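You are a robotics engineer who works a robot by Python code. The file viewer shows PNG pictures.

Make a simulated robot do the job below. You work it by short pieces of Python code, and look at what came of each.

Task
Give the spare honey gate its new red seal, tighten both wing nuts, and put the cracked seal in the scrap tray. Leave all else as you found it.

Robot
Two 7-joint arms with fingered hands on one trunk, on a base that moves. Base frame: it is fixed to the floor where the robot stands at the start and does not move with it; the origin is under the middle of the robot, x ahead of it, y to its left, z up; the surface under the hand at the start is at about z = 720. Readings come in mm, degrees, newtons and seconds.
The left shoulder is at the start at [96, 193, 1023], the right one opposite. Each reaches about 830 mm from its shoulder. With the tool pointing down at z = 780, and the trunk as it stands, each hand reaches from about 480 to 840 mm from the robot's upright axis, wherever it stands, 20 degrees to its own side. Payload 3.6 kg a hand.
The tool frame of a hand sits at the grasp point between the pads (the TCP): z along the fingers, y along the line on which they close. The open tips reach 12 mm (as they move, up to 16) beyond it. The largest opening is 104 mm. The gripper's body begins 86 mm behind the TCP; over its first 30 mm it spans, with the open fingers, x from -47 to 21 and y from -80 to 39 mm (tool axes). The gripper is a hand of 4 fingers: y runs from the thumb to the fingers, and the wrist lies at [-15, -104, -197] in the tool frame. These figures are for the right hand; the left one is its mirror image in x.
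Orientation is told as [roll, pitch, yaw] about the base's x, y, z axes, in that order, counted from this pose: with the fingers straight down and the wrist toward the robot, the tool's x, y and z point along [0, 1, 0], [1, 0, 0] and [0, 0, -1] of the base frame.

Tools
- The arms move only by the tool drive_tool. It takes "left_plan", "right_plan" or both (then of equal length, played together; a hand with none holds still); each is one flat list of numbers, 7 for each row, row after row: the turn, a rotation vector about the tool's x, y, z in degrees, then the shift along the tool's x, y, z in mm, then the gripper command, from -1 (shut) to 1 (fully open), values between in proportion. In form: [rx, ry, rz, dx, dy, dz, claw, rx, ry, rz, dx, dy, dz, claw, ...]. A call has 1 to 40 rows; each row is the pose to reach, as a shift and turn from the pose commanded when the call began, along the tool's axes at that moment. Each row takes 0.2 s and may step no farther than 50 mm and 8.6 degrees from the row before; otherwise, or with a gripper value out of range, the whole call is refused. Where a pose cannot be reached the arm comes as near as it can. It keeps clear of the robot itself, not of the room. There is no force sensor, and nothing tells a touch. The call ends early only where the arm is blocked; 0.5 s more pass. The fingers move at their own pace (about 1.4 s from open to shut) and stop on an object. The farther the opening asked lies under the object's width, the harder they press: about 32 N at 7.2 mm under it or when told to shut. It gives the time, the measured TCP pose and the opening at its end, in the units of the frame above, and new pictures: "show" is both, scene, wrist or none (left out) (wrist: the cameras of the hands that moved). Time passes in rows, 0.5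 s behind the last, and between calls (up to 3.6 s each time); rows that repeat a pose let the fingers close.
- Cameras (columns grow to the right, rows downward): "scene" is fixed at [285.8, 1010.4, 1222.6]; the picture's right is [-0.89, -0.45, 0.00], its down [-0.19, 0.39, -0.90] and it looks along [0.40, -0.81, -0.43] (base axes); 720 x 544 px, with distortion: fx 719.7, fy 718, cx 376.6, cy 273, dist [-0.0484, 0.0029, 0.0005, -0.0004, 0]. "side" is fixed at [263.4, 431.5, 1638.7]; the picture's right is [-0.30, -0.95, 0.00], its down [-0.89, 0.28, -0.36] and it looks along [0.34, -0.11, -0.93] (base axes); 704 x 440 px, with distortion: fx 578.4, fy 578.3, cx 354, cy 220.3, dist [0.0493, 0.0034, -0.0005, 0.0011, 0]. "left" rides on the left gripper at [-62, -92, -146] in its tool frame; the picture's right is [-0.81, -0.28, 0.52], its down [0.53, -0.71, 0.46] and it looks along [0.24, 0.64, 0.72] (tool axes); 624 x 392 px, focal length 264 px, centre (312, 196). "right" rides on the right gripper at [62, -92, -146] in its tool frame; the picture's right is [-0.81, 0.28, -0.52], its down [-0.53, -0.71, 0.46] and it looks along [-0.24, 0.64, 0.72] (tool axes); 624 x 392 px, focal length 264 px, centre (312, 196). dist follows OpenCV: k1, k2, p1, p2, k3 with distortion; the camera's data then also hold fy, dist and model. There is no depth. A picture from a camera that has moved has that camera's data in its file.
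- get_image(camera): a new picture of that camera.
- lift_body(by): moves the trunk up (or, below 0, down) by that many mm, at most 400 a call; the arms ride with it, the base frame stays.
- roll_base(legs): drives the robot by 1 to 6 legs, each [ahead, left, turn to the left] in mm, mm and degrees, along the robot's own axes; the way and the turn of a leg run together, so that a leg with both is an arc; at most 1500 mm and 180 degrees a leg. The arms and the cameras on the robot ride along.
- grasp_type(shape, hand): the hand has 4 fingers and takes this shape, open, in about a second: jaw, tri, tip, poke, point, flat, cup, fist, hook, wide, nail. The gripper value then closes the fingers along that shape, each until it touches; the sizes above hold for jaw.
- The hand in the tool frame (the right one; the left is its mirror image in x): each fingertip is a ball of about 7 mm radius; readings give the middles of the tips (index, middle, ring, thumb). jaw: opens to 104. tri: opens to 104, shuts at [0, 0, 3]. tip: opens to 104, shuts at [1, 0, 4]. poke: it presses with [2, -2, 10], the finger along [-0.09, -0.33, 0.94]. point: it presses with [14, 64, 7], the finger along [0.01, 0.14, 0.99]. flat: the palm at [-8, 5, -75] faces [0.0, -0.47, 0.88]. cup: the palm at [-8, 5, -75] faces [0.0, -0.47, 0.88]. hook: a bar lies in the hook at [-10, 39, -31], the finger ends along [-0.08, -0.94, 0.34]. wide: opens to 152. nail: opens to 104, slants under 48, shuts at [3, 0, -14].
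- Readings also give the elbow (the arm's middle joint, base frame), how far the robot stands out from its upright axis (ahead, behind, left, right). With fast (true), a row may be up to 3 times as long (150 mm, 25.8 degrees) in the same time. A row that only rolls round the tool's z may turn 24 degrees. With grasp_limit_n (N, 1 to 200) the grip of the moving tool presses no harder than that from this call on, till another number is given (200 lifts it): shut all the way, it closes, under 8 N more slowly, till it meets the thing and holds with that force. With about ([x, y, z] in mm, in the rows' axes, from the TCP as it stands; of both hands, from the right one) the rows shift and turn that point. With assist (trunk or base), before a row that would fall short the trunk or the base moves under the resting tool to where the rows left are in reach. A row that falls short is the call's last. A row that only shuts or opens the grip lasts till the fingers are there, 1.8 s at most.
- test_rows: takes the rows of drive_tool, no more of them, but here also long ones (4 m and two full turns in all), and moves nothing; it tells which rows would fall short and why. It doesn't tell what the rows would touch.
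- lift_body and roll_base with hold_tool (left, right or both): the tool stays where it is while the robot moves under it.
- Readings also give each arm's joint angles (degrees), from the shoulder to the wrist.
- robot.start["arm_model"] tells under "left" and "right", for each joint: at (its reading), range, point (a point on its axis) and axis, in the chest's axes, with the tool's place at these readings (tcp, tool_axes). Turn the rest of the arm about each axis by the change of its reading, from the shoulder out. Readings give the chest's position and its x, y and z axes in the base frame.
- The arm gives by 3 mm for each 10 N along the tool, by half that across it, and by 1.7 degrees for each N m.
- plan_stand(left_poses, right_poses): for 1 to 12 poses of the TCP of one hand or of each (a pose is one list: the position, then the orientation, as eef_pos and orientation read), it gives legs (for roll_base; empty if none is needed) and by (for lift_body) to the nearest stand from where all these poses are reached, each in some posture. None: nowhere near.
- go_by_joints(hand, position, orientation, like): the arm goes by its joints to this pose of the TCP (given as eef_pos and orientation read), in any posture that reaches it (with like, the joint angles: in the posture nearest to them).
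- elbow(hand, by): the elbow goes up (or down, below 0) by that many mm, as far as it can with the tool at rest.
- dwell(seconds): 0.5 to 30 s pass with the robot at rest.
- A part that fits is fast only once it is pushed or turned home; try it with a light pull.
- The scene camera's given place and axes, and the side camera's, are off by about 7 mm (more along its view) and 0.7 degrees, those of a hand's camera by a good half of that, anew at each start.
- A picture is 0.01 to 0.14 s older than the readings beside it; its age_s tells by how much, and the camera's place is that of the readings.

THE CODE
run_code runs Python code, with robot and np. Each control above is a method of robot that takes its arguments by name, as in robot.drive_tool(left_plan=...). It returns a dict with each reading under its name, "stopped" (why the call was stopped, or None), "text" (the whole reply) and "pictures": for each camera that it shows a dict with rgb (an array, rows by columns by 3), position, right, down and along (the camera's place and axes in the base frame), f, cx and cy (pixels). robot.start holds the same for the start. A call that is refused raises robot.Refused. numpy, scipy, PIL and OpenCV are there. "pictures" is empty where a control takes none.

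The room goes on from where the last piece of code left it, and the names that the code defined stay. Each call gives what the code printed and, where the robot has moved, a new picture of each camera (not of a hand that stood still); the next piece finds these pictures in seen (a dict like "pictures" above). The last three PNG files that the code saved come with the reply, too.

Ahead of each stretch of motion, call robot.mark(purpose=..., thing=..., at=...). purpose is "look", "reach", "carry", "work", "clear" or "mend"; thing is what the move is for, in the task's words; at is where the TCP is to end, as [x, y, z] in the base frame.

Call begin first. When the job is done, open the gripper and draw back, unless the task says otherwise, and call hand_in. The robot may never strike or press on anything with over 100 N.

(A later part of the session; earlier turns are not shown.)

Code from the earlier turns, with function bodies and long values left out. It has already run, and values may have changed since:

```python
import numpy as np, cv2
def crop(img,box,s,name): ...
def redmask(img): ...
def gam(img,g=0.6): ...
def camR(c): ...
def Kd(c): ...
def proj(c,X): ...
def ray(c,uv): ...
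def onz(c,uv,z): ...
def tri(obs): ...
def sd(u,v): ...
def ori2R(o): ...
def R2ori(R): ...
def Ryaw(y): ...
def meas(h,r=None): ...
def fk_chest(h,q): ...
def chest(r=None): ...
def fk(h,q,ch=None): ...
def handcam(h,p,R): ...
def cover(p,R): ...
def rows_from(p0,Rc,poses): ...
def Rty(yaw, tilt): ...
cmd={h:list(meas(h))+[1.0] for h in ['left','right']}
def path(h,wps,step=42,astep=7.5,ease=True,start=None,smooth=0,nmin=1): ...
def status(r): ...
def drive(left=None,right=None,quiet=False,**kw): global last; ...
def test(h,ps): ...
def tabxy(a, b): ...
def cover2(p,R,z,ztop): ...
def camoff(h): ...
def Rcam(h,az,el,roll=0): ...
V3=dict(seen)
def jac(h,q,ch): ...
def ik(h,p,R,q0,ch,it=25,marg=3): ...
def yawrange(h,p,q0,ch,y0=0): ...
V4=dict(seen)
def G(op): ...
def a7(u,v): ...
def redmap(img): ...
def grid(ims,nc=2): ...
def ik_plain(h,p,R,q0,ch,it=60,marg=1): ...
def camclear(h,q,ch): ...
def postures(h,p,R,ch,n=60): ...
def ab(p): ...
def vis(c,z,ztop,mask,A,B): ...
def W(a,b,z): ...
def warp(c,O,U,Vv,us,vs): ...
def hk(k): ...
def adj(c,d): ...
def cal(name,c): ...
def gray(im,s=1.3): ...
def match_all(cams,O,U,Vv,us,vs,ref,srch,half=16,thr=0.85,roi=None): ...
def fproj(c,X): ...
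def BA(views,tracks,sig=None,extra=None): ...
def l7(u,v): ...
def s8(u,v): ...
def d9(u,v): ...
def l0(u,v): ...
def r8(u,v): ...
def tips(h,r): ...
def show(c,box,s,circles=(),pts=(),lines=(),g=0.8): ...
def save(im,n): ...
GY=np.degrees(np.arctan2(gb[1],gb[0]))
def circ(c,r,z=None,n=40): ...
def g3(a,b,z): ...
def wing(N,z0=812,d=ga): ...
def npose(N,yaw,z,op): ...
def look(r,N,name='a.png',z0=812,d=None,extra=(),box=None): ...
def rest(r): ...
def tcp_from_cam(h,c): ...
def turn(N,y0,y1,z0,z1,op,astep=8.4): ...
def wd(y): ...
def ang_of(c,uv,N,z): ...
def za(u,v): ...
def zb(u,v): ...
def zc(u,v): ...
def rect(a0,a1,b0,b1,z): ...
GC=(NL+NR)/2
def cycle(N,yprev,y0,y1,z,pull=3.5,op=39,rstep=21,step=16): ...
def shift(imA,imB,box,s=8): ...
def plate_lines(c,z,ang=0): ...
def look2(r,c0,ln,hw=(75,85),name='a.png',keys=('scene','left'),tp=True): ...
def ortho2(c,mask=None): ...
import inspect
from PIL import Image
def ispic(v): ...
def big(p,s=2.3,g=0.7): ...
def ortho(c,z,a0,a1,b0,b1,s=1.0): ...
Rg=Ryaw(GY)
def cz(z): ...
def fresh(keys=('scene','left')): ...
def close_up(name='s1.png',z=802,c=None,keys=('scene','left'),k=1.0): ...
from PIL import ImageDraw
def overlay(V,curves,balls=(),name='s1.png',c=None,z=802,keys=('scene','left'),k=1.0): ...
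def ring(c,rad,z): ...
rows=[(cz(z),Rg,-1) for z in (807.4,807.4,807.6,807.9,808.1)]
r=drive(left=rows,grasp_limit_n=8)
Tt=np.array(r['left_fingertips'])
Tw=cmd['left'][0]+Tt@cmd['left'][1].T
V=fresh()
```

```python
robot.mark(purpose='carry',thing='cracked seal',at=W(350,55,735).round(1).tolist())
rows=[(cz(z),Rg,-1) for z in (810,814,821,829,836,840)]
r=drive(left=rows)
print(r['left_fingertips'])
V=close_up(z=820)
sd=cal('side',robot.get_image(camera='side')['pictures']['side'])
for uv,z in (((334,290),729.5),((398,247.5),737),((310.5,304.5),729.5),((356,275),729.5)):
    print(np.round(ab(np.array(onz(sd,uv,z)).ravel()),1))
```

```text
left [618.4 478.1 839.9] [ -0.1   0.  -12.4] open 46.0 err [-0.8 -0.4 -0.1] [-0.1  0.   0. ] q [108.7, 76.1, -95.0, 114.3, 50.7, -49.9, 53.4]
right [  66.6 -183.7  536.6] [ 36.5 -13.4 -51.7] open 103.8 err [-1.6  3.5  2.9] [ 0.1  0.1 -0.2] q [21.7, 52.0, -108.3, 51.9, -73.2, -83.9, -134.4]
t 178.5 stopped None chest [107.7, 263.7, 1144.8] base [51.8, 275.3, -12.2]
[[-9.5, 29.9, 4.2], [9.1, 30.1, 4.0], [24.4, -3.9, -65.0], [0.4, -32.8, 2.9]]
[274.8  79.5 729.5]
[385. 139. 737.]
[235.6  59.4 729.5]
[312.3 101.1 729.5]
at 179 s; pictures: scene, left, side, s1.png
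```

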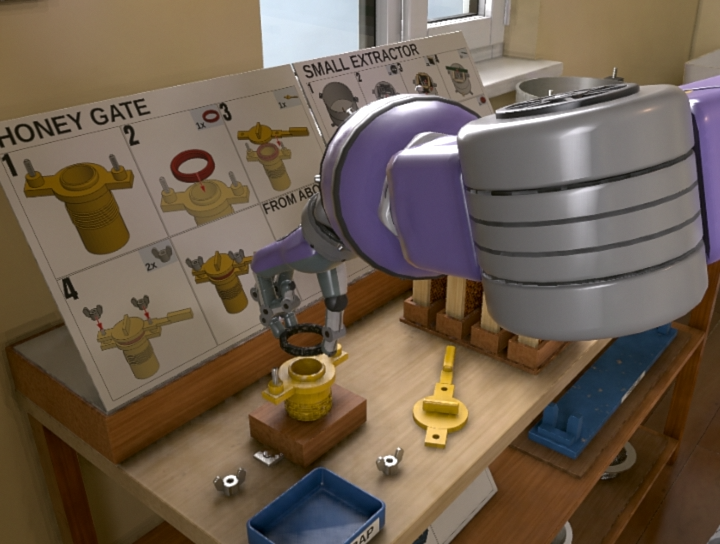

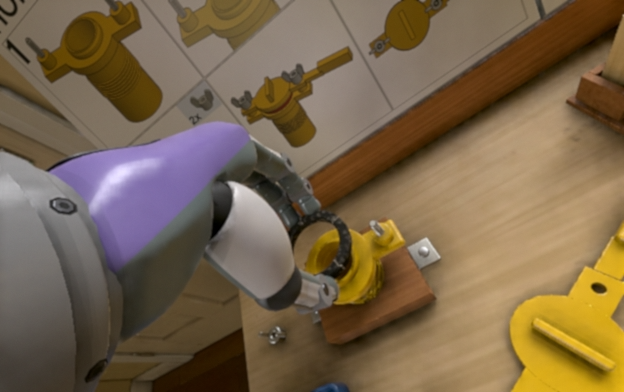

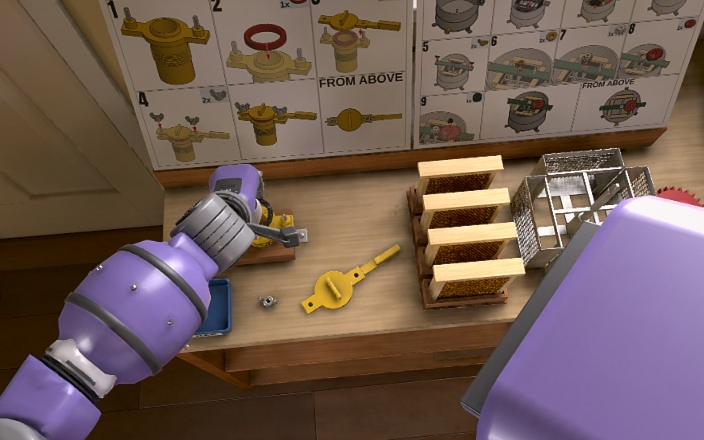

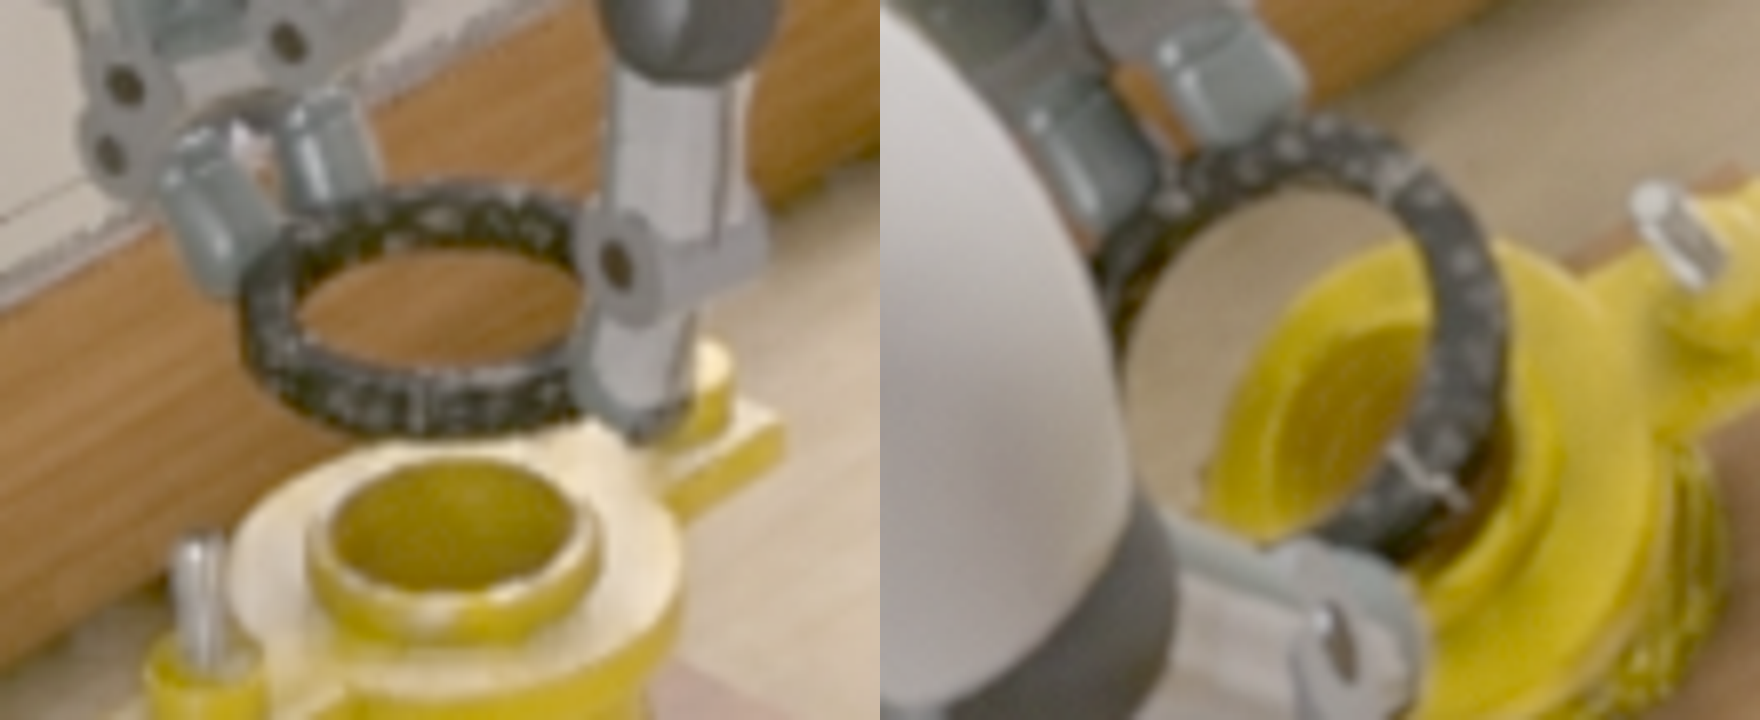

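```python
for a_,b_,yw in ((350,55,12),(350,55,0),(345,205,-40),(335,200,-30)):
    p=W(a_,b_,735); R_=Ryaw(GY+yw)
    wps=[(W(a_,b_,790),R_,-1),(p,R_,-1)]
    print(a_,b_,yw,p); 
    t_=test('left',path('left',wps,smooth=25))
    print(t_ if isinstance(t_,str) else (t_.get('text') if isinstance(t_,dict) else t_))
```

```text
350 55 12 [457.1 325.5 735. ]
every row is in reach
350 55 0 [457.1 325.5 735. ]
every row is in reach
345 205 -40 [604.6 298.  735. ]
every row is in reach
335 200 -30 [601.8 308.8 735. ]
every row is in reach
at 179 s; pictures: scene, side
```

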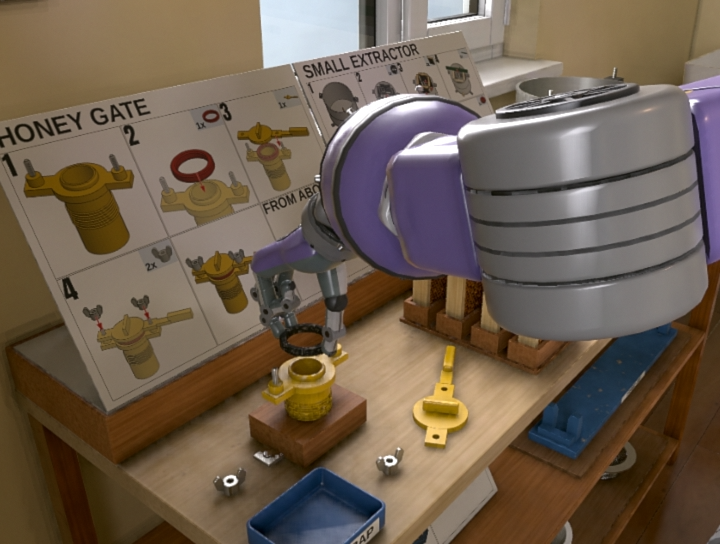

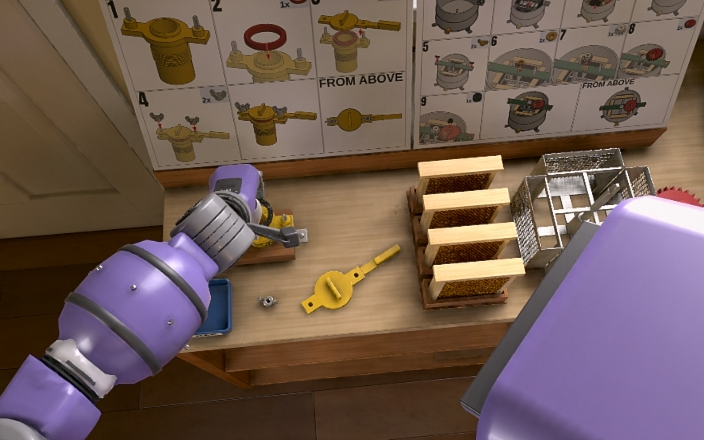

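```python
PS=W(350,55,735.0); RS=Ryaw(GY+8)
wps=[(W(215,140,850),Ryaw(GY+2),-1),(W(340,62,800),Ryaw(GY+7),-1),(W(350,55,760),RS,-1),(PS,RS,-1)]
rows=path('left',wps,step=34,smooth=20)
print(len(rows)); 
for p,_,_ in rows: print(np.round(ab(p),0),end=' ')
r=drive(left=rows)
print(r['left_fingertips'])
V=close_up(z=730,c=PS)
```

```text
10
[178. 170. 843.] [204. 150. 845.] [230. 132. 838.] [257. 115. 829.] [278. 101. 815.] [304.  84. 805.] [328.  69. 791.] [346.  58. 771.] [350.  55. 747.] [350.  55. 735.] left [458.2 326.3 731.9] [-0.1 -0.1 -4.7] open 45.3 err [ 1.1  0.8 -3.1] [-0.1 -0.1 -0.3] q [86.6, 50.5, -102.2, 132.0, 10.4, -84.0, 101.9]
right [  66.6 -183.7  536.6] [ 36.5 -13.4 -51.7] open 103.8 err [-1.6  3.5  2.9] [ 0.1  0.1 -0.2] q [21.5, 51.5, -108.3, 50.9, -73.1, -83.7, -134.0]
t 181.0 stopped None chest [105.7, 263.3, 1145.9] base [51.8, 275.3, -12.2]
[[-8.0, 29.6, 4.2], [8.8, 29.6, 4.4], [24.4, -3.9, -65.0], [-0.8, -32.7, 3.5]]
at 181 s; pictures: scene, left, side, s1.png
```

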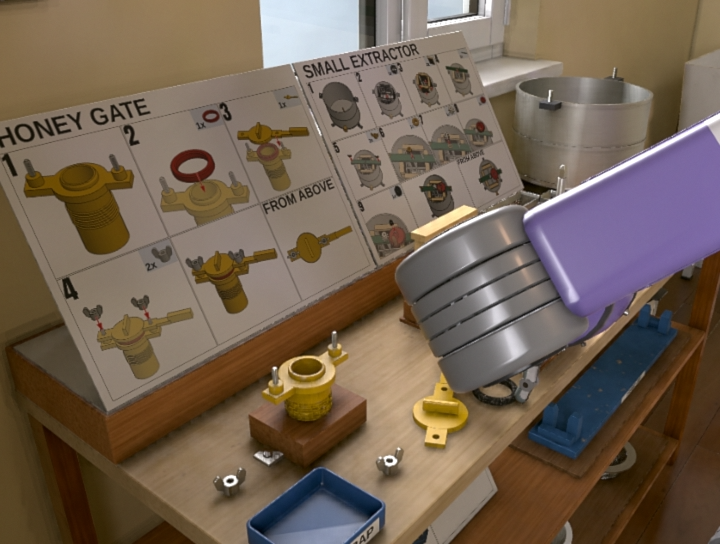

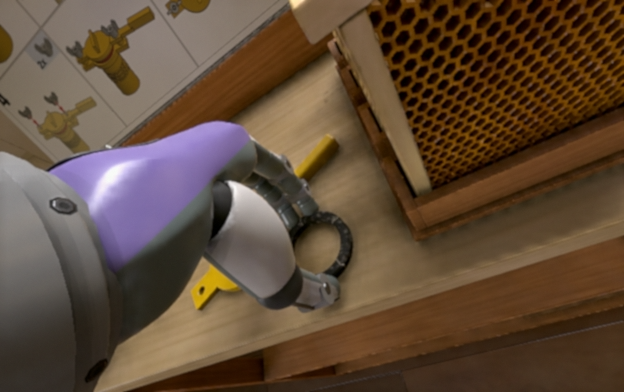

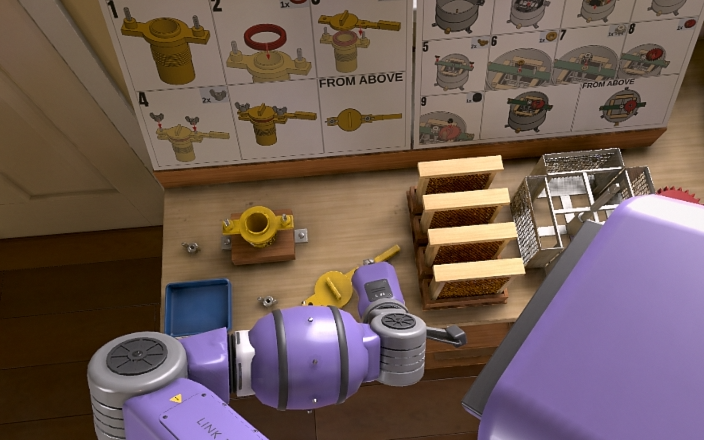

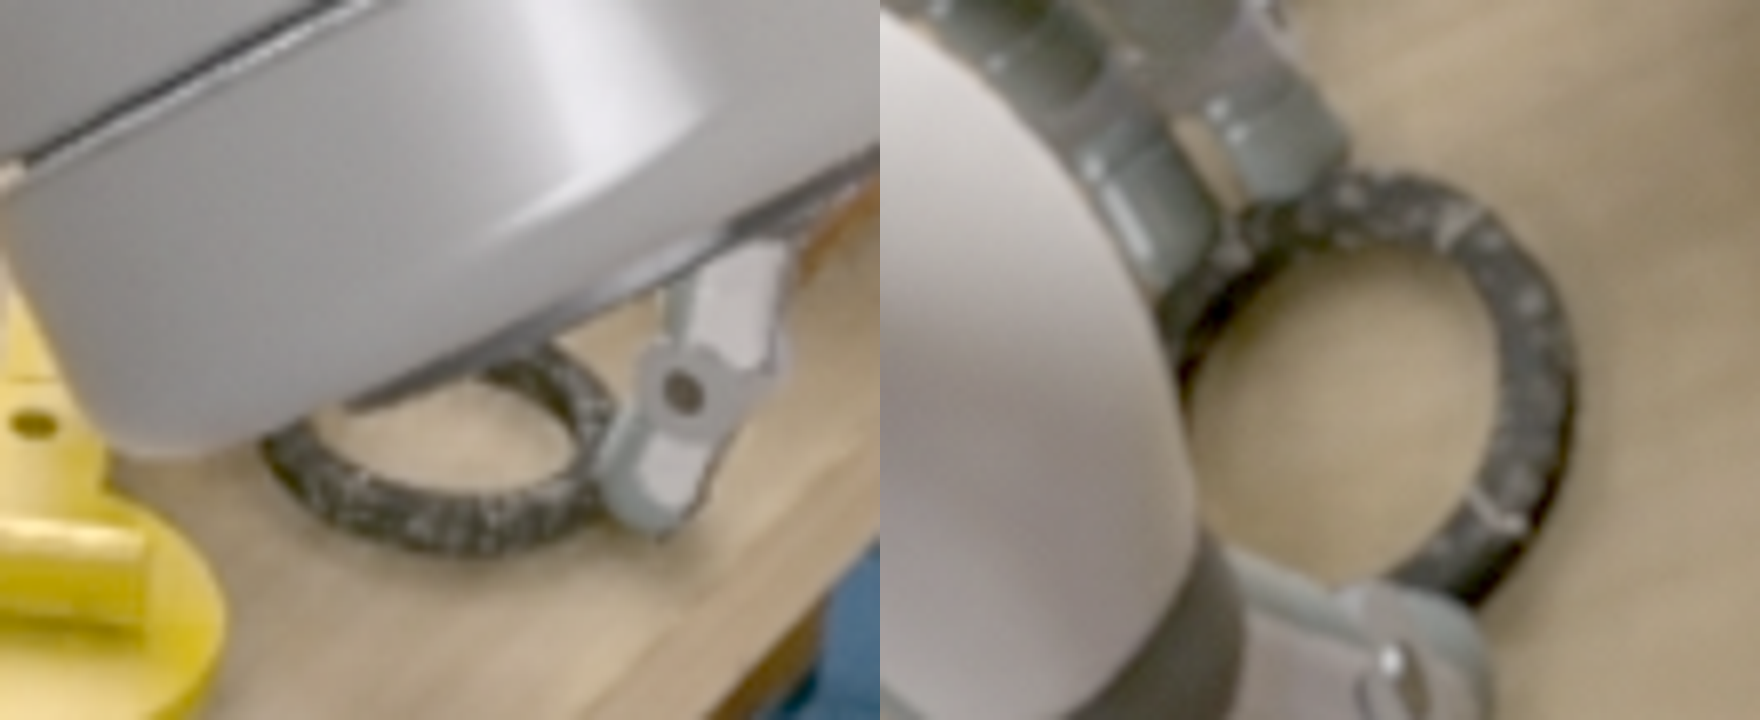

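```python
robot.mark(purpose='clear',thing='cracked seal',at=W(290,40,900).round(1).tolist())
g=G(60)
rows=[(PS,RS,g),(PS,RS,g)]+path('left',[(W(350,55,775),RS,g),(W(290,40,900),Ryaw(GY),g)],step=40,smooth=25,start=[PS,RS,g])
r=drive(left=rows,grasp_limit_n=8)
a3=cal('right',V3['right']); a4=cal('right',V4['right'])
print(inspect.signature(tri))
def abz(p): return np.round(ab(np.array(p).ravel()))
for nm,u3,u4 in (('table corner',(1197,238),(945,205)),('lid',(1390,264),(1080,217)),('counter fr corner',(1087,272),(810,236)),('counter fl',(632,373),(360,350)),('counter back r',(885,205),(655,190)),('sink fr',(588,392),(315,368))):
    try:
        X=tri([a3,a4],[np.array(u3)/2.3,np.array(u4)/2.3])
    except Exception as e:
        X=tri([(a3,np.array(u3)/2.3),(a4,np.array(u4)/2.3)])
    X=X[0] if isinstance(X,tuple) else X
    print(nm,np.round(X),abz(X))
```

```text
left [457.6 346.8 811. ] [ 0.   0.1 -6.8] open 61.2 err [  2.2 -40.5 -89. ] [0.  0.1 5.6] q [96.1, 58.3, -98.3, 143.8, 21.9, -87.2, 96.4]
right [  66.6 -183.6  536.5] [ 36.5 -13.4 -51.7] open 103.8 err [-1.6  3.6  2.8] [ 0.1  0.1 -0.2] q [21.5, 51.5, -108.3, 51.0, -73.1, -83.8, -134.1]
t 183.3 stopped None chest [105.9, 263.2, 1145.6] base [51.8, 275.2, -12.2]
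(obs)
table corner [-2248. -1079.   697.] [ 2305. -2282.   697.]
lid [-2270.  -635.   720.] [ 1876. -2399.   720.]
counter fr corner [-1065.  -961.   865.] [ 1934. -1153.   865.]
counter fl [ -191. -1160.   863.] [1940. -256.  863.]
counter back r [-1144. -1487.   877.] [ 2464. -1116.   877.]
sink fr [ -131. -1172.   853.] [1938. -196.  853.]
at 183 s; pictures: scene, left, side
```

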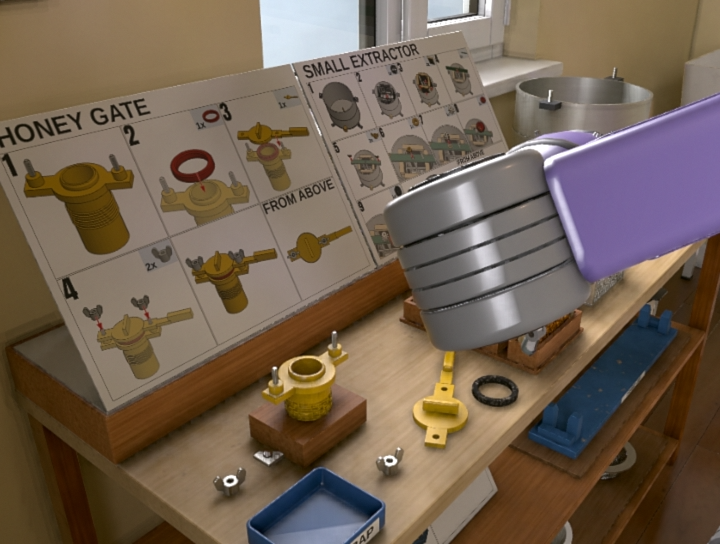

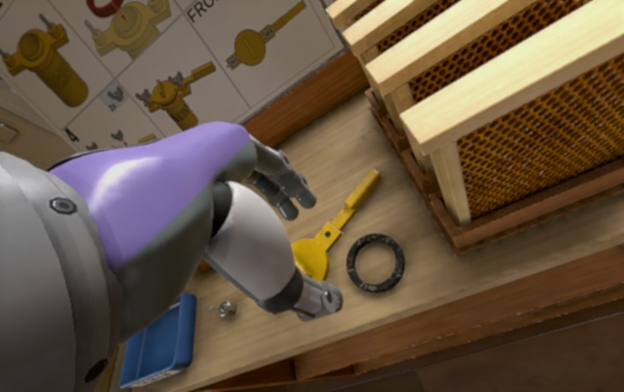

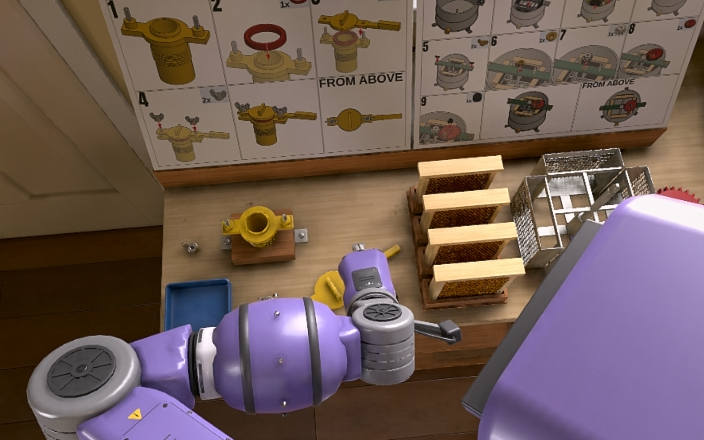

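```python
last=r; cmd['left'][:2]=meas('left')
print(cmd['left'][0])
robot.mark(purpose='look',thing='new red seal',at=[-360,-880,536])
r=robot.roll_base(legs=[[-150,-20,0],[-120,-745,0]])
last=r
for h in ('left','right'): cmd[h][:2]=meas(h)
print(r['text'])
```

```text
[457.6 346.8 811. ]
time_s: 191.2
left_eef_pos: [28.6, -360.3, 812.3]
left_orientation: [0.3, 0.1, -6.2]
left_opening: 61.2
left_shape: tri
left_fingertips: [[-8.3, 37.1, 4.2], [8.8, 36.2, 4.4], [25.3, -6.6, -54.8], [0.0, -39.1, 2.4]]
left_joint angles: [96.0, 58.2, -98.3, 143.8, 22.0, -87.4, 96.5]
left_elbow: [-49.1, -46.8, 1053.0]
right_eef_pos: [-357.8, -890.9, 537.3]
right_orientation: [36.6, -13.4, -51.3]
right_opening: 103.8
right_shape: jaw
right_fingertips: [[6.0, 58.0, 3.3], [-10.7, 59.3, 4.2], [-28.7, 58.7, 0.0], [0.4, -58.4, 2.2]]
right_joint angles: [21.5, 51.5, -108.3, 51.1, -73.1, -83.8, -134.1]
right_elbow: [-431.1, -849.7, 926.3]
trunk travel left (down, up): [-370.0, 167.0]
robot x, y, heading: [-378.8, -433.2, -11.7]
stands out: [453.0, 268.0, 506.0, 527.0]
chest position: [-322.3, -444.6, 1146.7]
chest axes: [[0.8445, -0.1738, -0.5065], [0.2021, 0.9794, 0.0009], [0.4959, -0.1032, 0.8622]]
at 191 s; pictures: scene, right, left, side
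```

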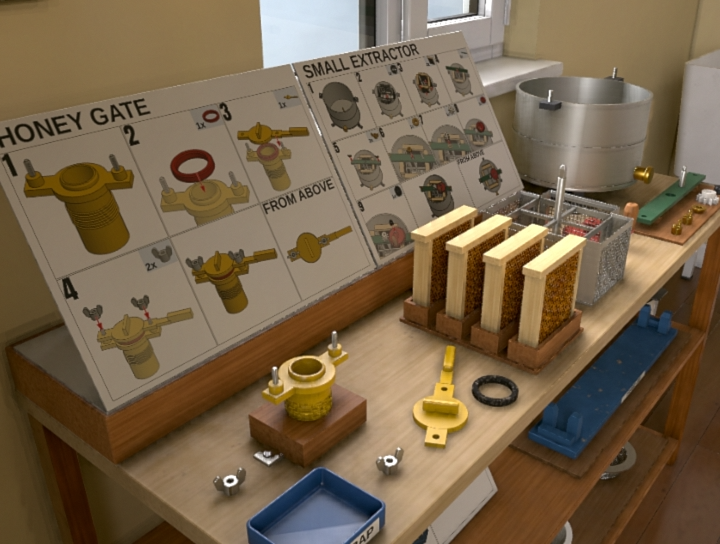

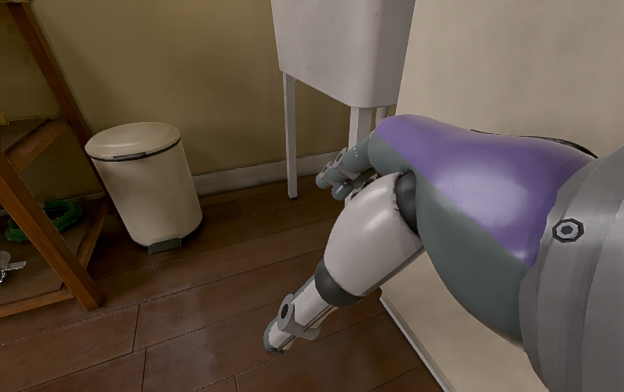

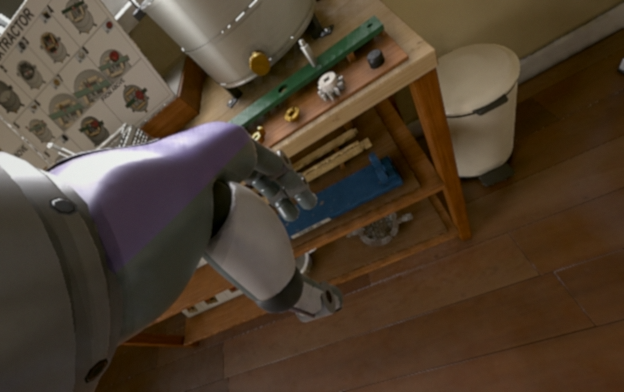

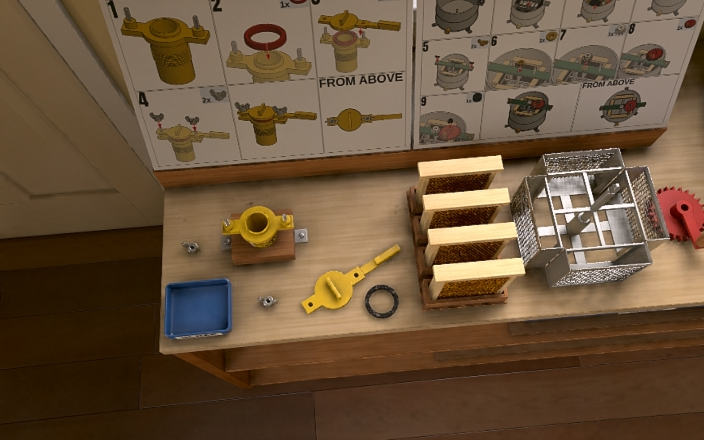

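```python
V12=fresh(('scene','side','left','right'))
def zoom(c,box,s,g=0.7):
    im=Image.fromarray(gam(c['rgb'],g)).crop(box); return im.resize((int(im.width*s),int(im.height*s)),Image.LANCZOS)
zoom(V12['scene'],(380,60,720,380),4.2).save('s1.png')
zoom(V12['side'],(380,110,704,350),4.6).save('s2.png')
zoom(V12['left'],(130,0,530,260),3.8,0.55).save('s3.png')
```

```text
at 191 s; pictures: s1.png, s2.png, s3.png
```

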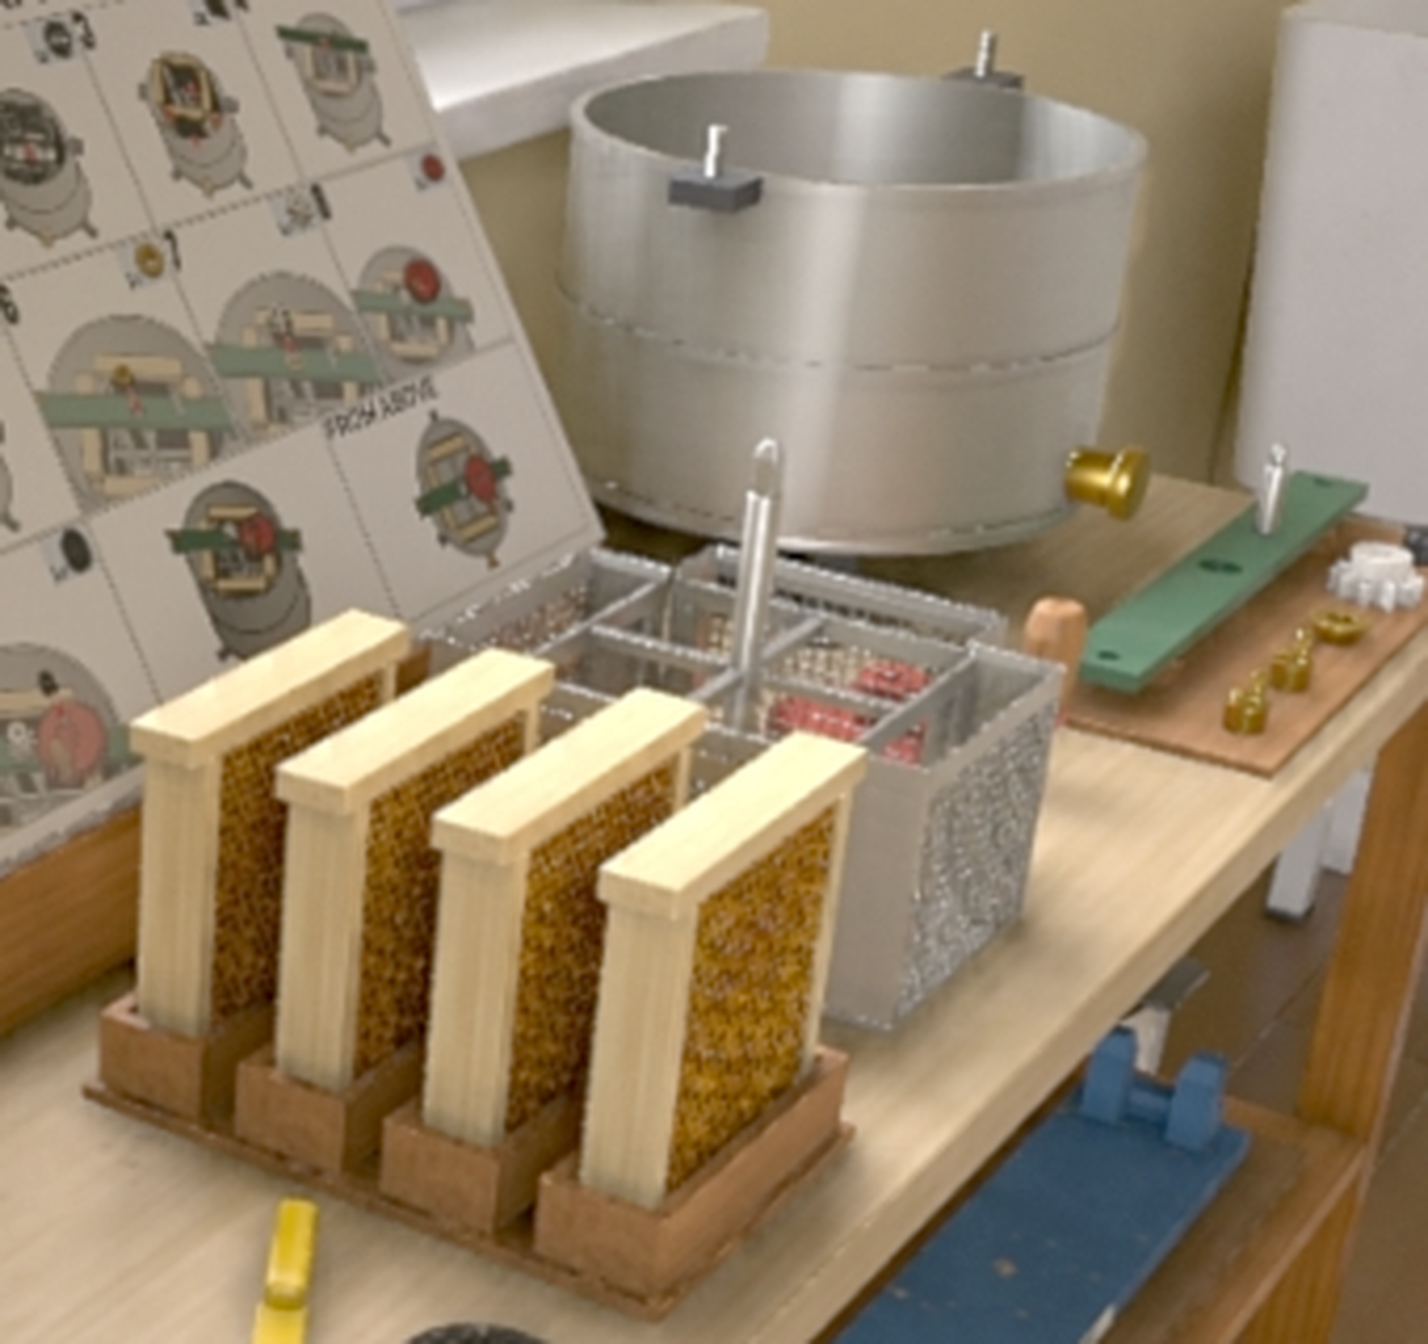

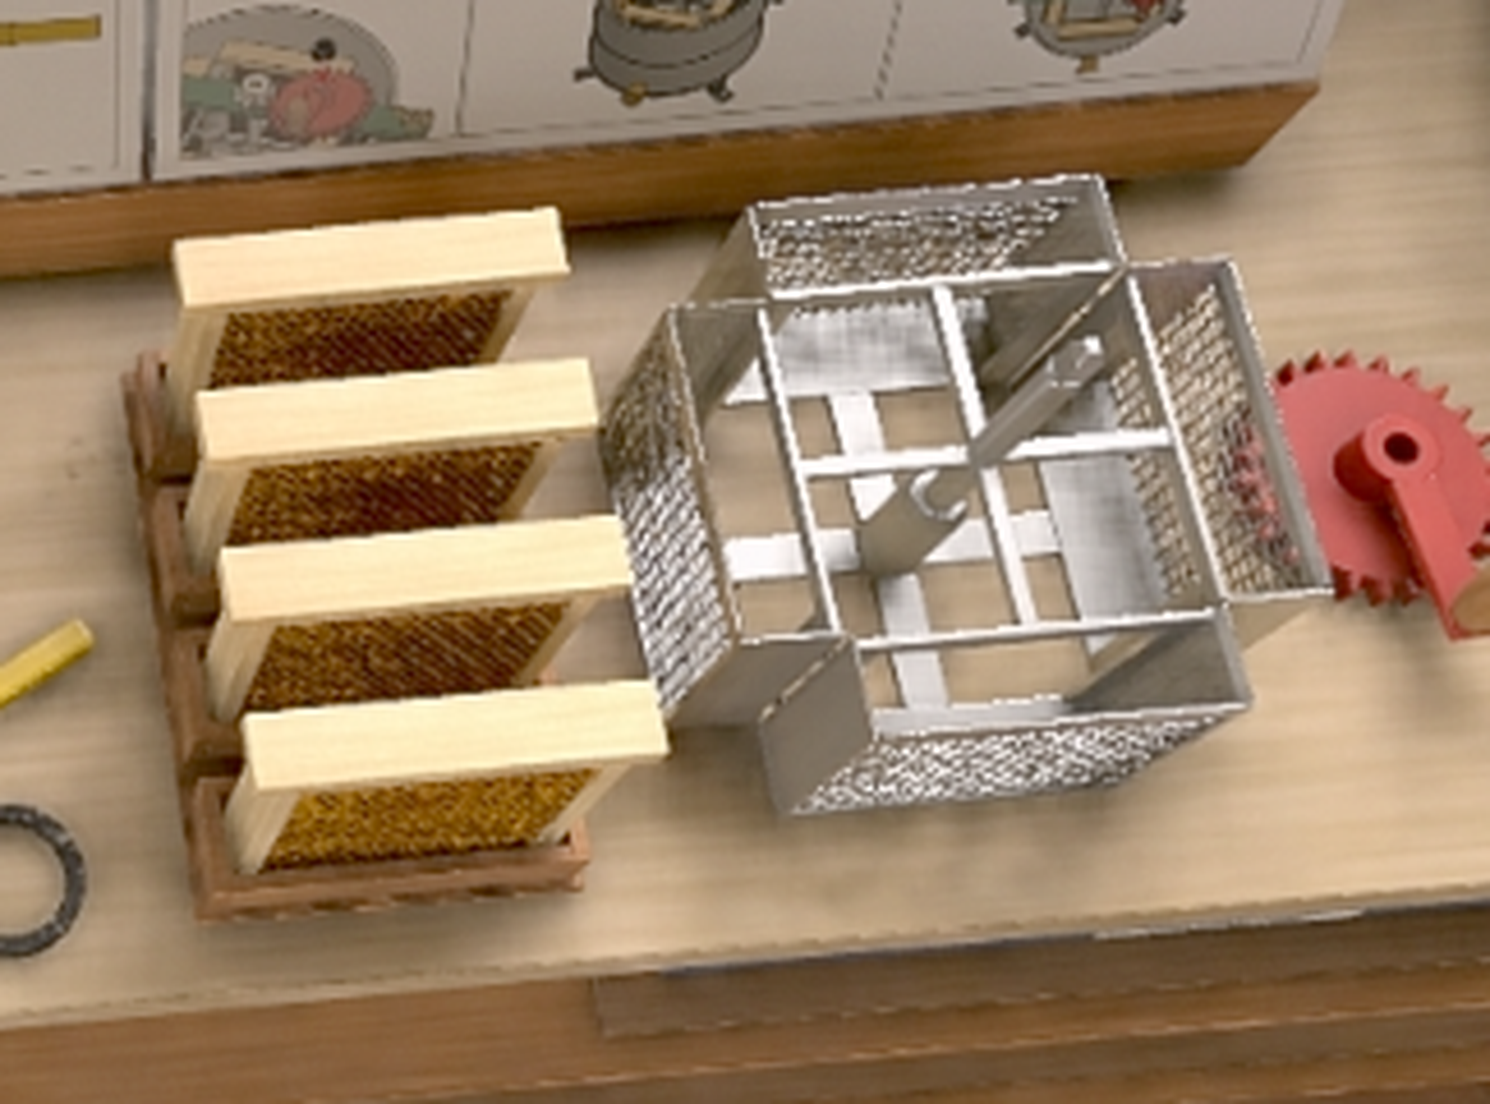

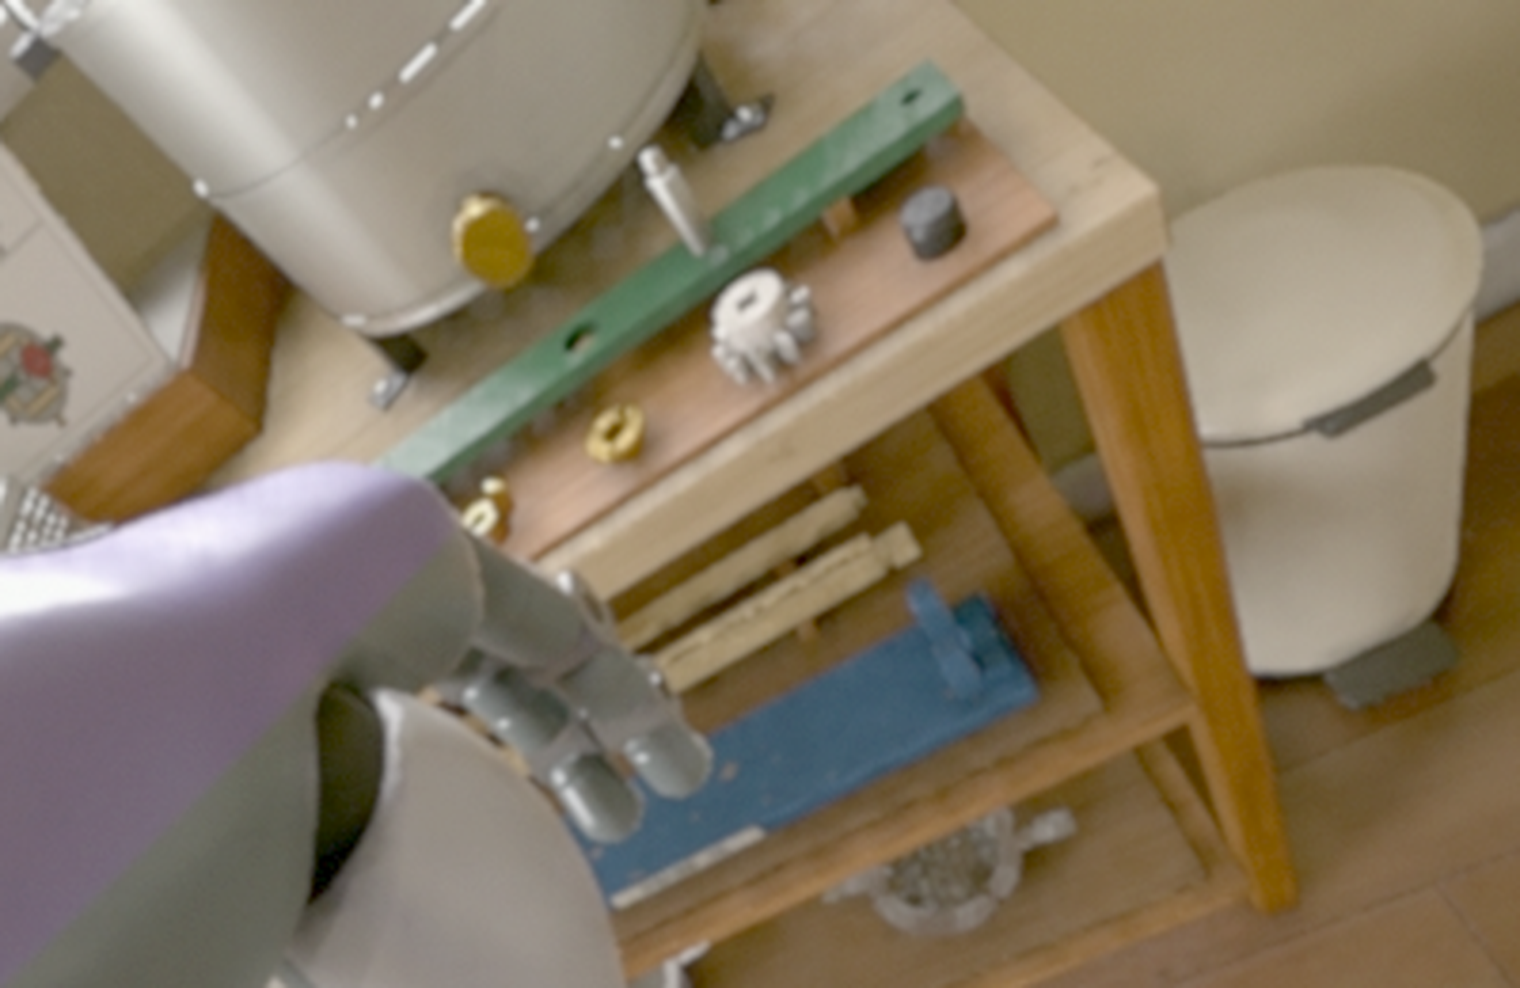

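```python
def rob(r):
    x,y,hd=r['robot x, y, heading']; t=np.radians(hd)
    return np.array([x,y,0.]),np.array([np.cos(t),np.sin(t),0]),np.array([-np.sin(t),np.cos(t),0]),hd
def RF(ahead,left,z,r=None):
    o,f,l,hd=rob(last if r is None else r); return o+ahead*f+left*l+np.array([0,0,z])
o,f,l,hd=rob(last)
print(camoff('right'))
for (ah,lf_,z,az) in ((560,-260,1250,-10),(560,-260,1180,-10),(600,-300,1250,-15),(520,-330,1280,-20)):
    Rv=Rcam('right',hd+az,-44,0)
    wps=[(RF(400,-430,760),Rcam('right',hd-20,-38,0),1),(RF(550,-340,1050),Rcam('right',hd+az-3,-42,0),1),(RF(ah,lf_,z),Rv,1)]
    rows=path('right',wps,step=48,smooth=80)
    print(ah,lf_,z,az,len(rows),R2ori(Rv),'cam',np.round(RF(ah,lf_,z)+Rv@np.array([62,-92,-146.])), test('right',rows))
```

```text
(array([-181.4, -520.3,  262.9]), array([[-0.8, -0.6,  0. ],
       [ 0.3, -0.5,  0.8],
       [-0.5,  0.7,  0.6]]))
560 -260 1250 -10 22 [ 5.8  8.1 14. ] cam [  38. -773. 1413.] right hand would fall short: row 11, 12, 13, 14, 15, 16, 17, 18, 19, 20, 21, 22 (row 11: joint 7 at its end (1 is at the shoulder); short by 28.0 mm and 1.0 degrees; another posture of the arm reaches the last pose; with assist the robot looks for a place from which the rows are in reach)
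560 -260 1180 -10 20 [ 5.8  8.1 14. ] cam [  38. -773. 1343.] right hand would fall short: row 14, 15, 16, 17, 18, 19, 20 (row 14: joint 2, 5 at its end (1 is at the shoulder); short by 9.0 mm and 1.0 degrees; another posture of the arm reaches the last pose; with assist the robot looks for a place from which the rows are in reach)
600 -300 1250 -15 22 [5.8 8.1 9. ] cam [  72. -813. 1413.] right hand would fall short: row 11, 12, 13, 18, 19, 20, 21, 22 (row 11: joint 7 at its end (1 is at the shoulder); short by 19.0 mm and 0.0 degrees; another posture of the arm reaches the last pose; with assist the robot looks for a place from which the rows are in reach)
520 -330 1280 -20 22 [5.8 8.1 4. ] cam [  -9. -820. 1443.] right hand would fall short: row 21, 22 (row 21: joint 7 at its end (1 is at the shoulder); short by 23.0 mm and 0.0 degrees; another posture of the arm reaches the last pose; with assist the robot looks for a place from which the rows are in reach)
at 191 s; pictures: scene, side
```

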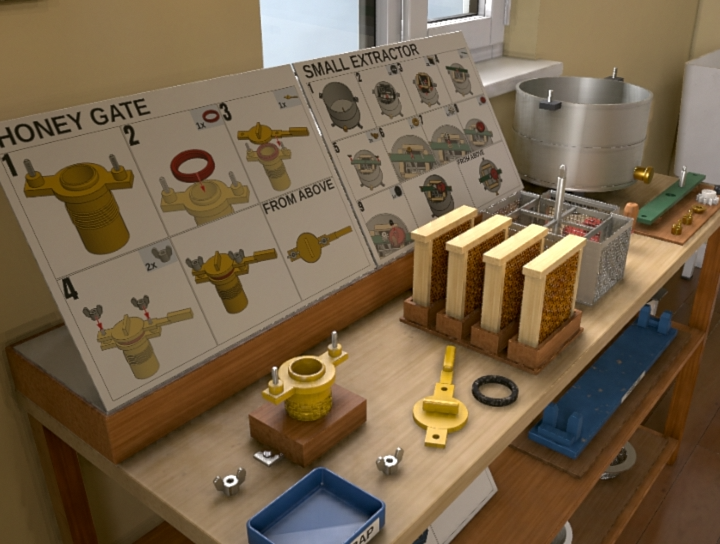

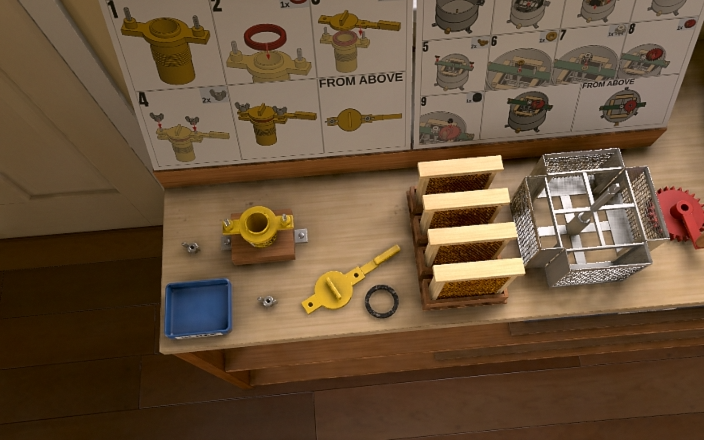

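```python
ok=[]
for (ah,lf_,z) in ((560,-260,1250),(600,-330,1280),(600,-200,1250),(640,-280,1200)):
  for az in (-25,-10,5):
    for el in (-42,-32):
      for roll in (0,-20,20):
        Rv=Rcam('right',hd+az,el,roll)
        wps=[(RF(430,-400,760),Rcam('right',hd-20+(az+20)*0.4,-35,roll*0.4),1),(RF(580,-320,1030),Rcam('right',hd-20+(az+20)*0.8,el*0.8-7,roll*0.8),1),(RF(ah,lf_,z),Rv,1)]
        rows=path('right',wps,step=48,smooth=80)
        t_=test('right',rows)
        if t_.startswith('every'): ok.append((ah,lf_,z,az,el,roll,len(rows)))
print(ok)
```

```text
[(560, -260, 1250, -25, -42, 0, 21), (560, -260, 1250, -25, -42, -20, 21), (560, -260, 1250, -25, -32, 0, 21), (560, -260, 1250, -25, -32, -20, 21), (560, -260, 1250, -10, -42, -20, 21), (560, -260, 1250, -10, -32, -20, 21), (600, -330, 1280, -25, -42, -20, 22), (600, -330, 1280, -25, -32, -20, 22), (600, -200, 1250, -25, -42, -20, 22), (600, -200, 1250, -25, -32, 0, 22), (600, -200, 1250, -25, -32, -20, 22), (600, -200, 1250, -10, -42, -20, 22), (600, -200, 1250, -10, -32, -20, 22), (640, -280, 1200, -25, -42, -20, 20), (640, -280, 1200, -25, -32, 0, 20), (640, -280, 1200, -25, -32, -20, 20), (640, -280, 1200, -10, -32, -20, 20)]
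at 191 s; pictures: scene, side
```

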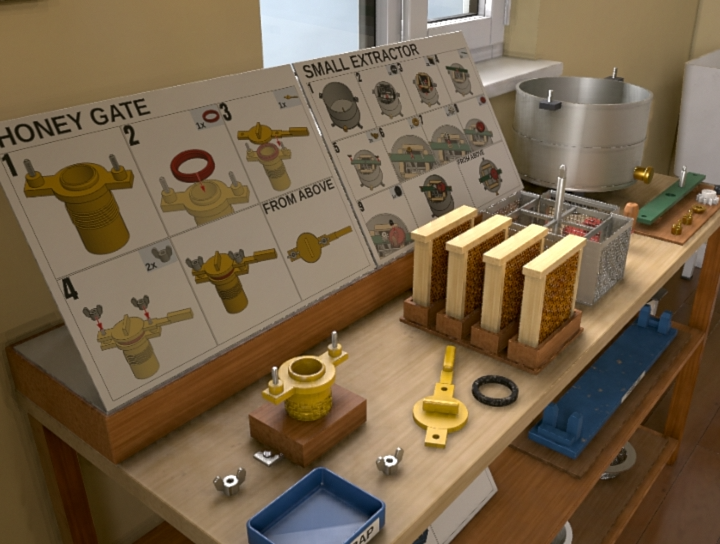

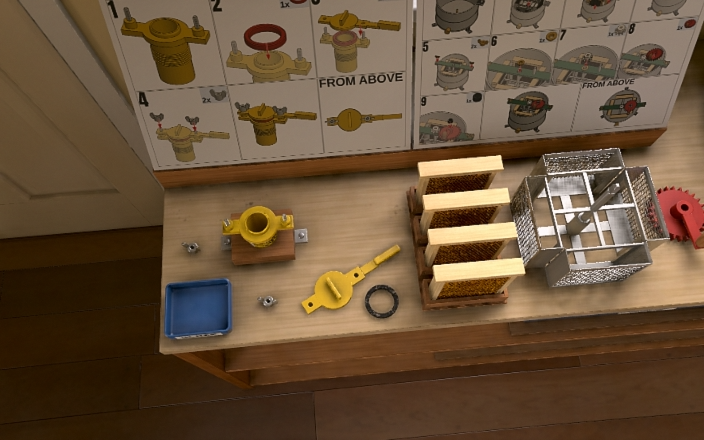

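```python
ah,lf_,z,az,el,roll=560,-260,1250,-25,-42,0
Rv=Rcam('right',hd+az,el,roll)
wps=[(RF(430,-400,760),Rcam('right',hd-20+(az+20)*0.4,-35,roll*0.4),1),(RF(580,-320,1030),Rcam('right',hd-20+(az+20)*0.8,el*0.8-7,roll*0.8),1),(RF(ah,lf_,z),Rv,1)]
robot.mark(purpose='look',thing='new red seal',at=RF(ah,lf_,z).round().tolist())
r=drive(right=path('right',wps,step=48,smooth=80))
V13=fresh(('right',)); big(V13['right'],g=0.6).save('s1.png')
```

```text
left [  29.3 -358.1  810.2] [ 0.3  0.1 -6.2] open 61.2 err [ 0.7  2.2 -2.1] [0. 0. 0.] q [96.2, 58.3, -98.2, 143.9, 22.1, -87.5, 96.4]
right [ 117.9 -797.  1251. ] [ 4.6  6.6 -0.9] open 103.9 err [1.1 4.4 1. ] [0.  0.1 0.3] q [-13.4, 136.9, 75.1, 66.6, -69.2, 88.4, -164.5]
t 197.8 stopped None chest [-320.9, -443.3, 1144.7] base [-378.7, -433.0, -11.7]
at 198 s; pictures: scene, right, side, s1.png
```

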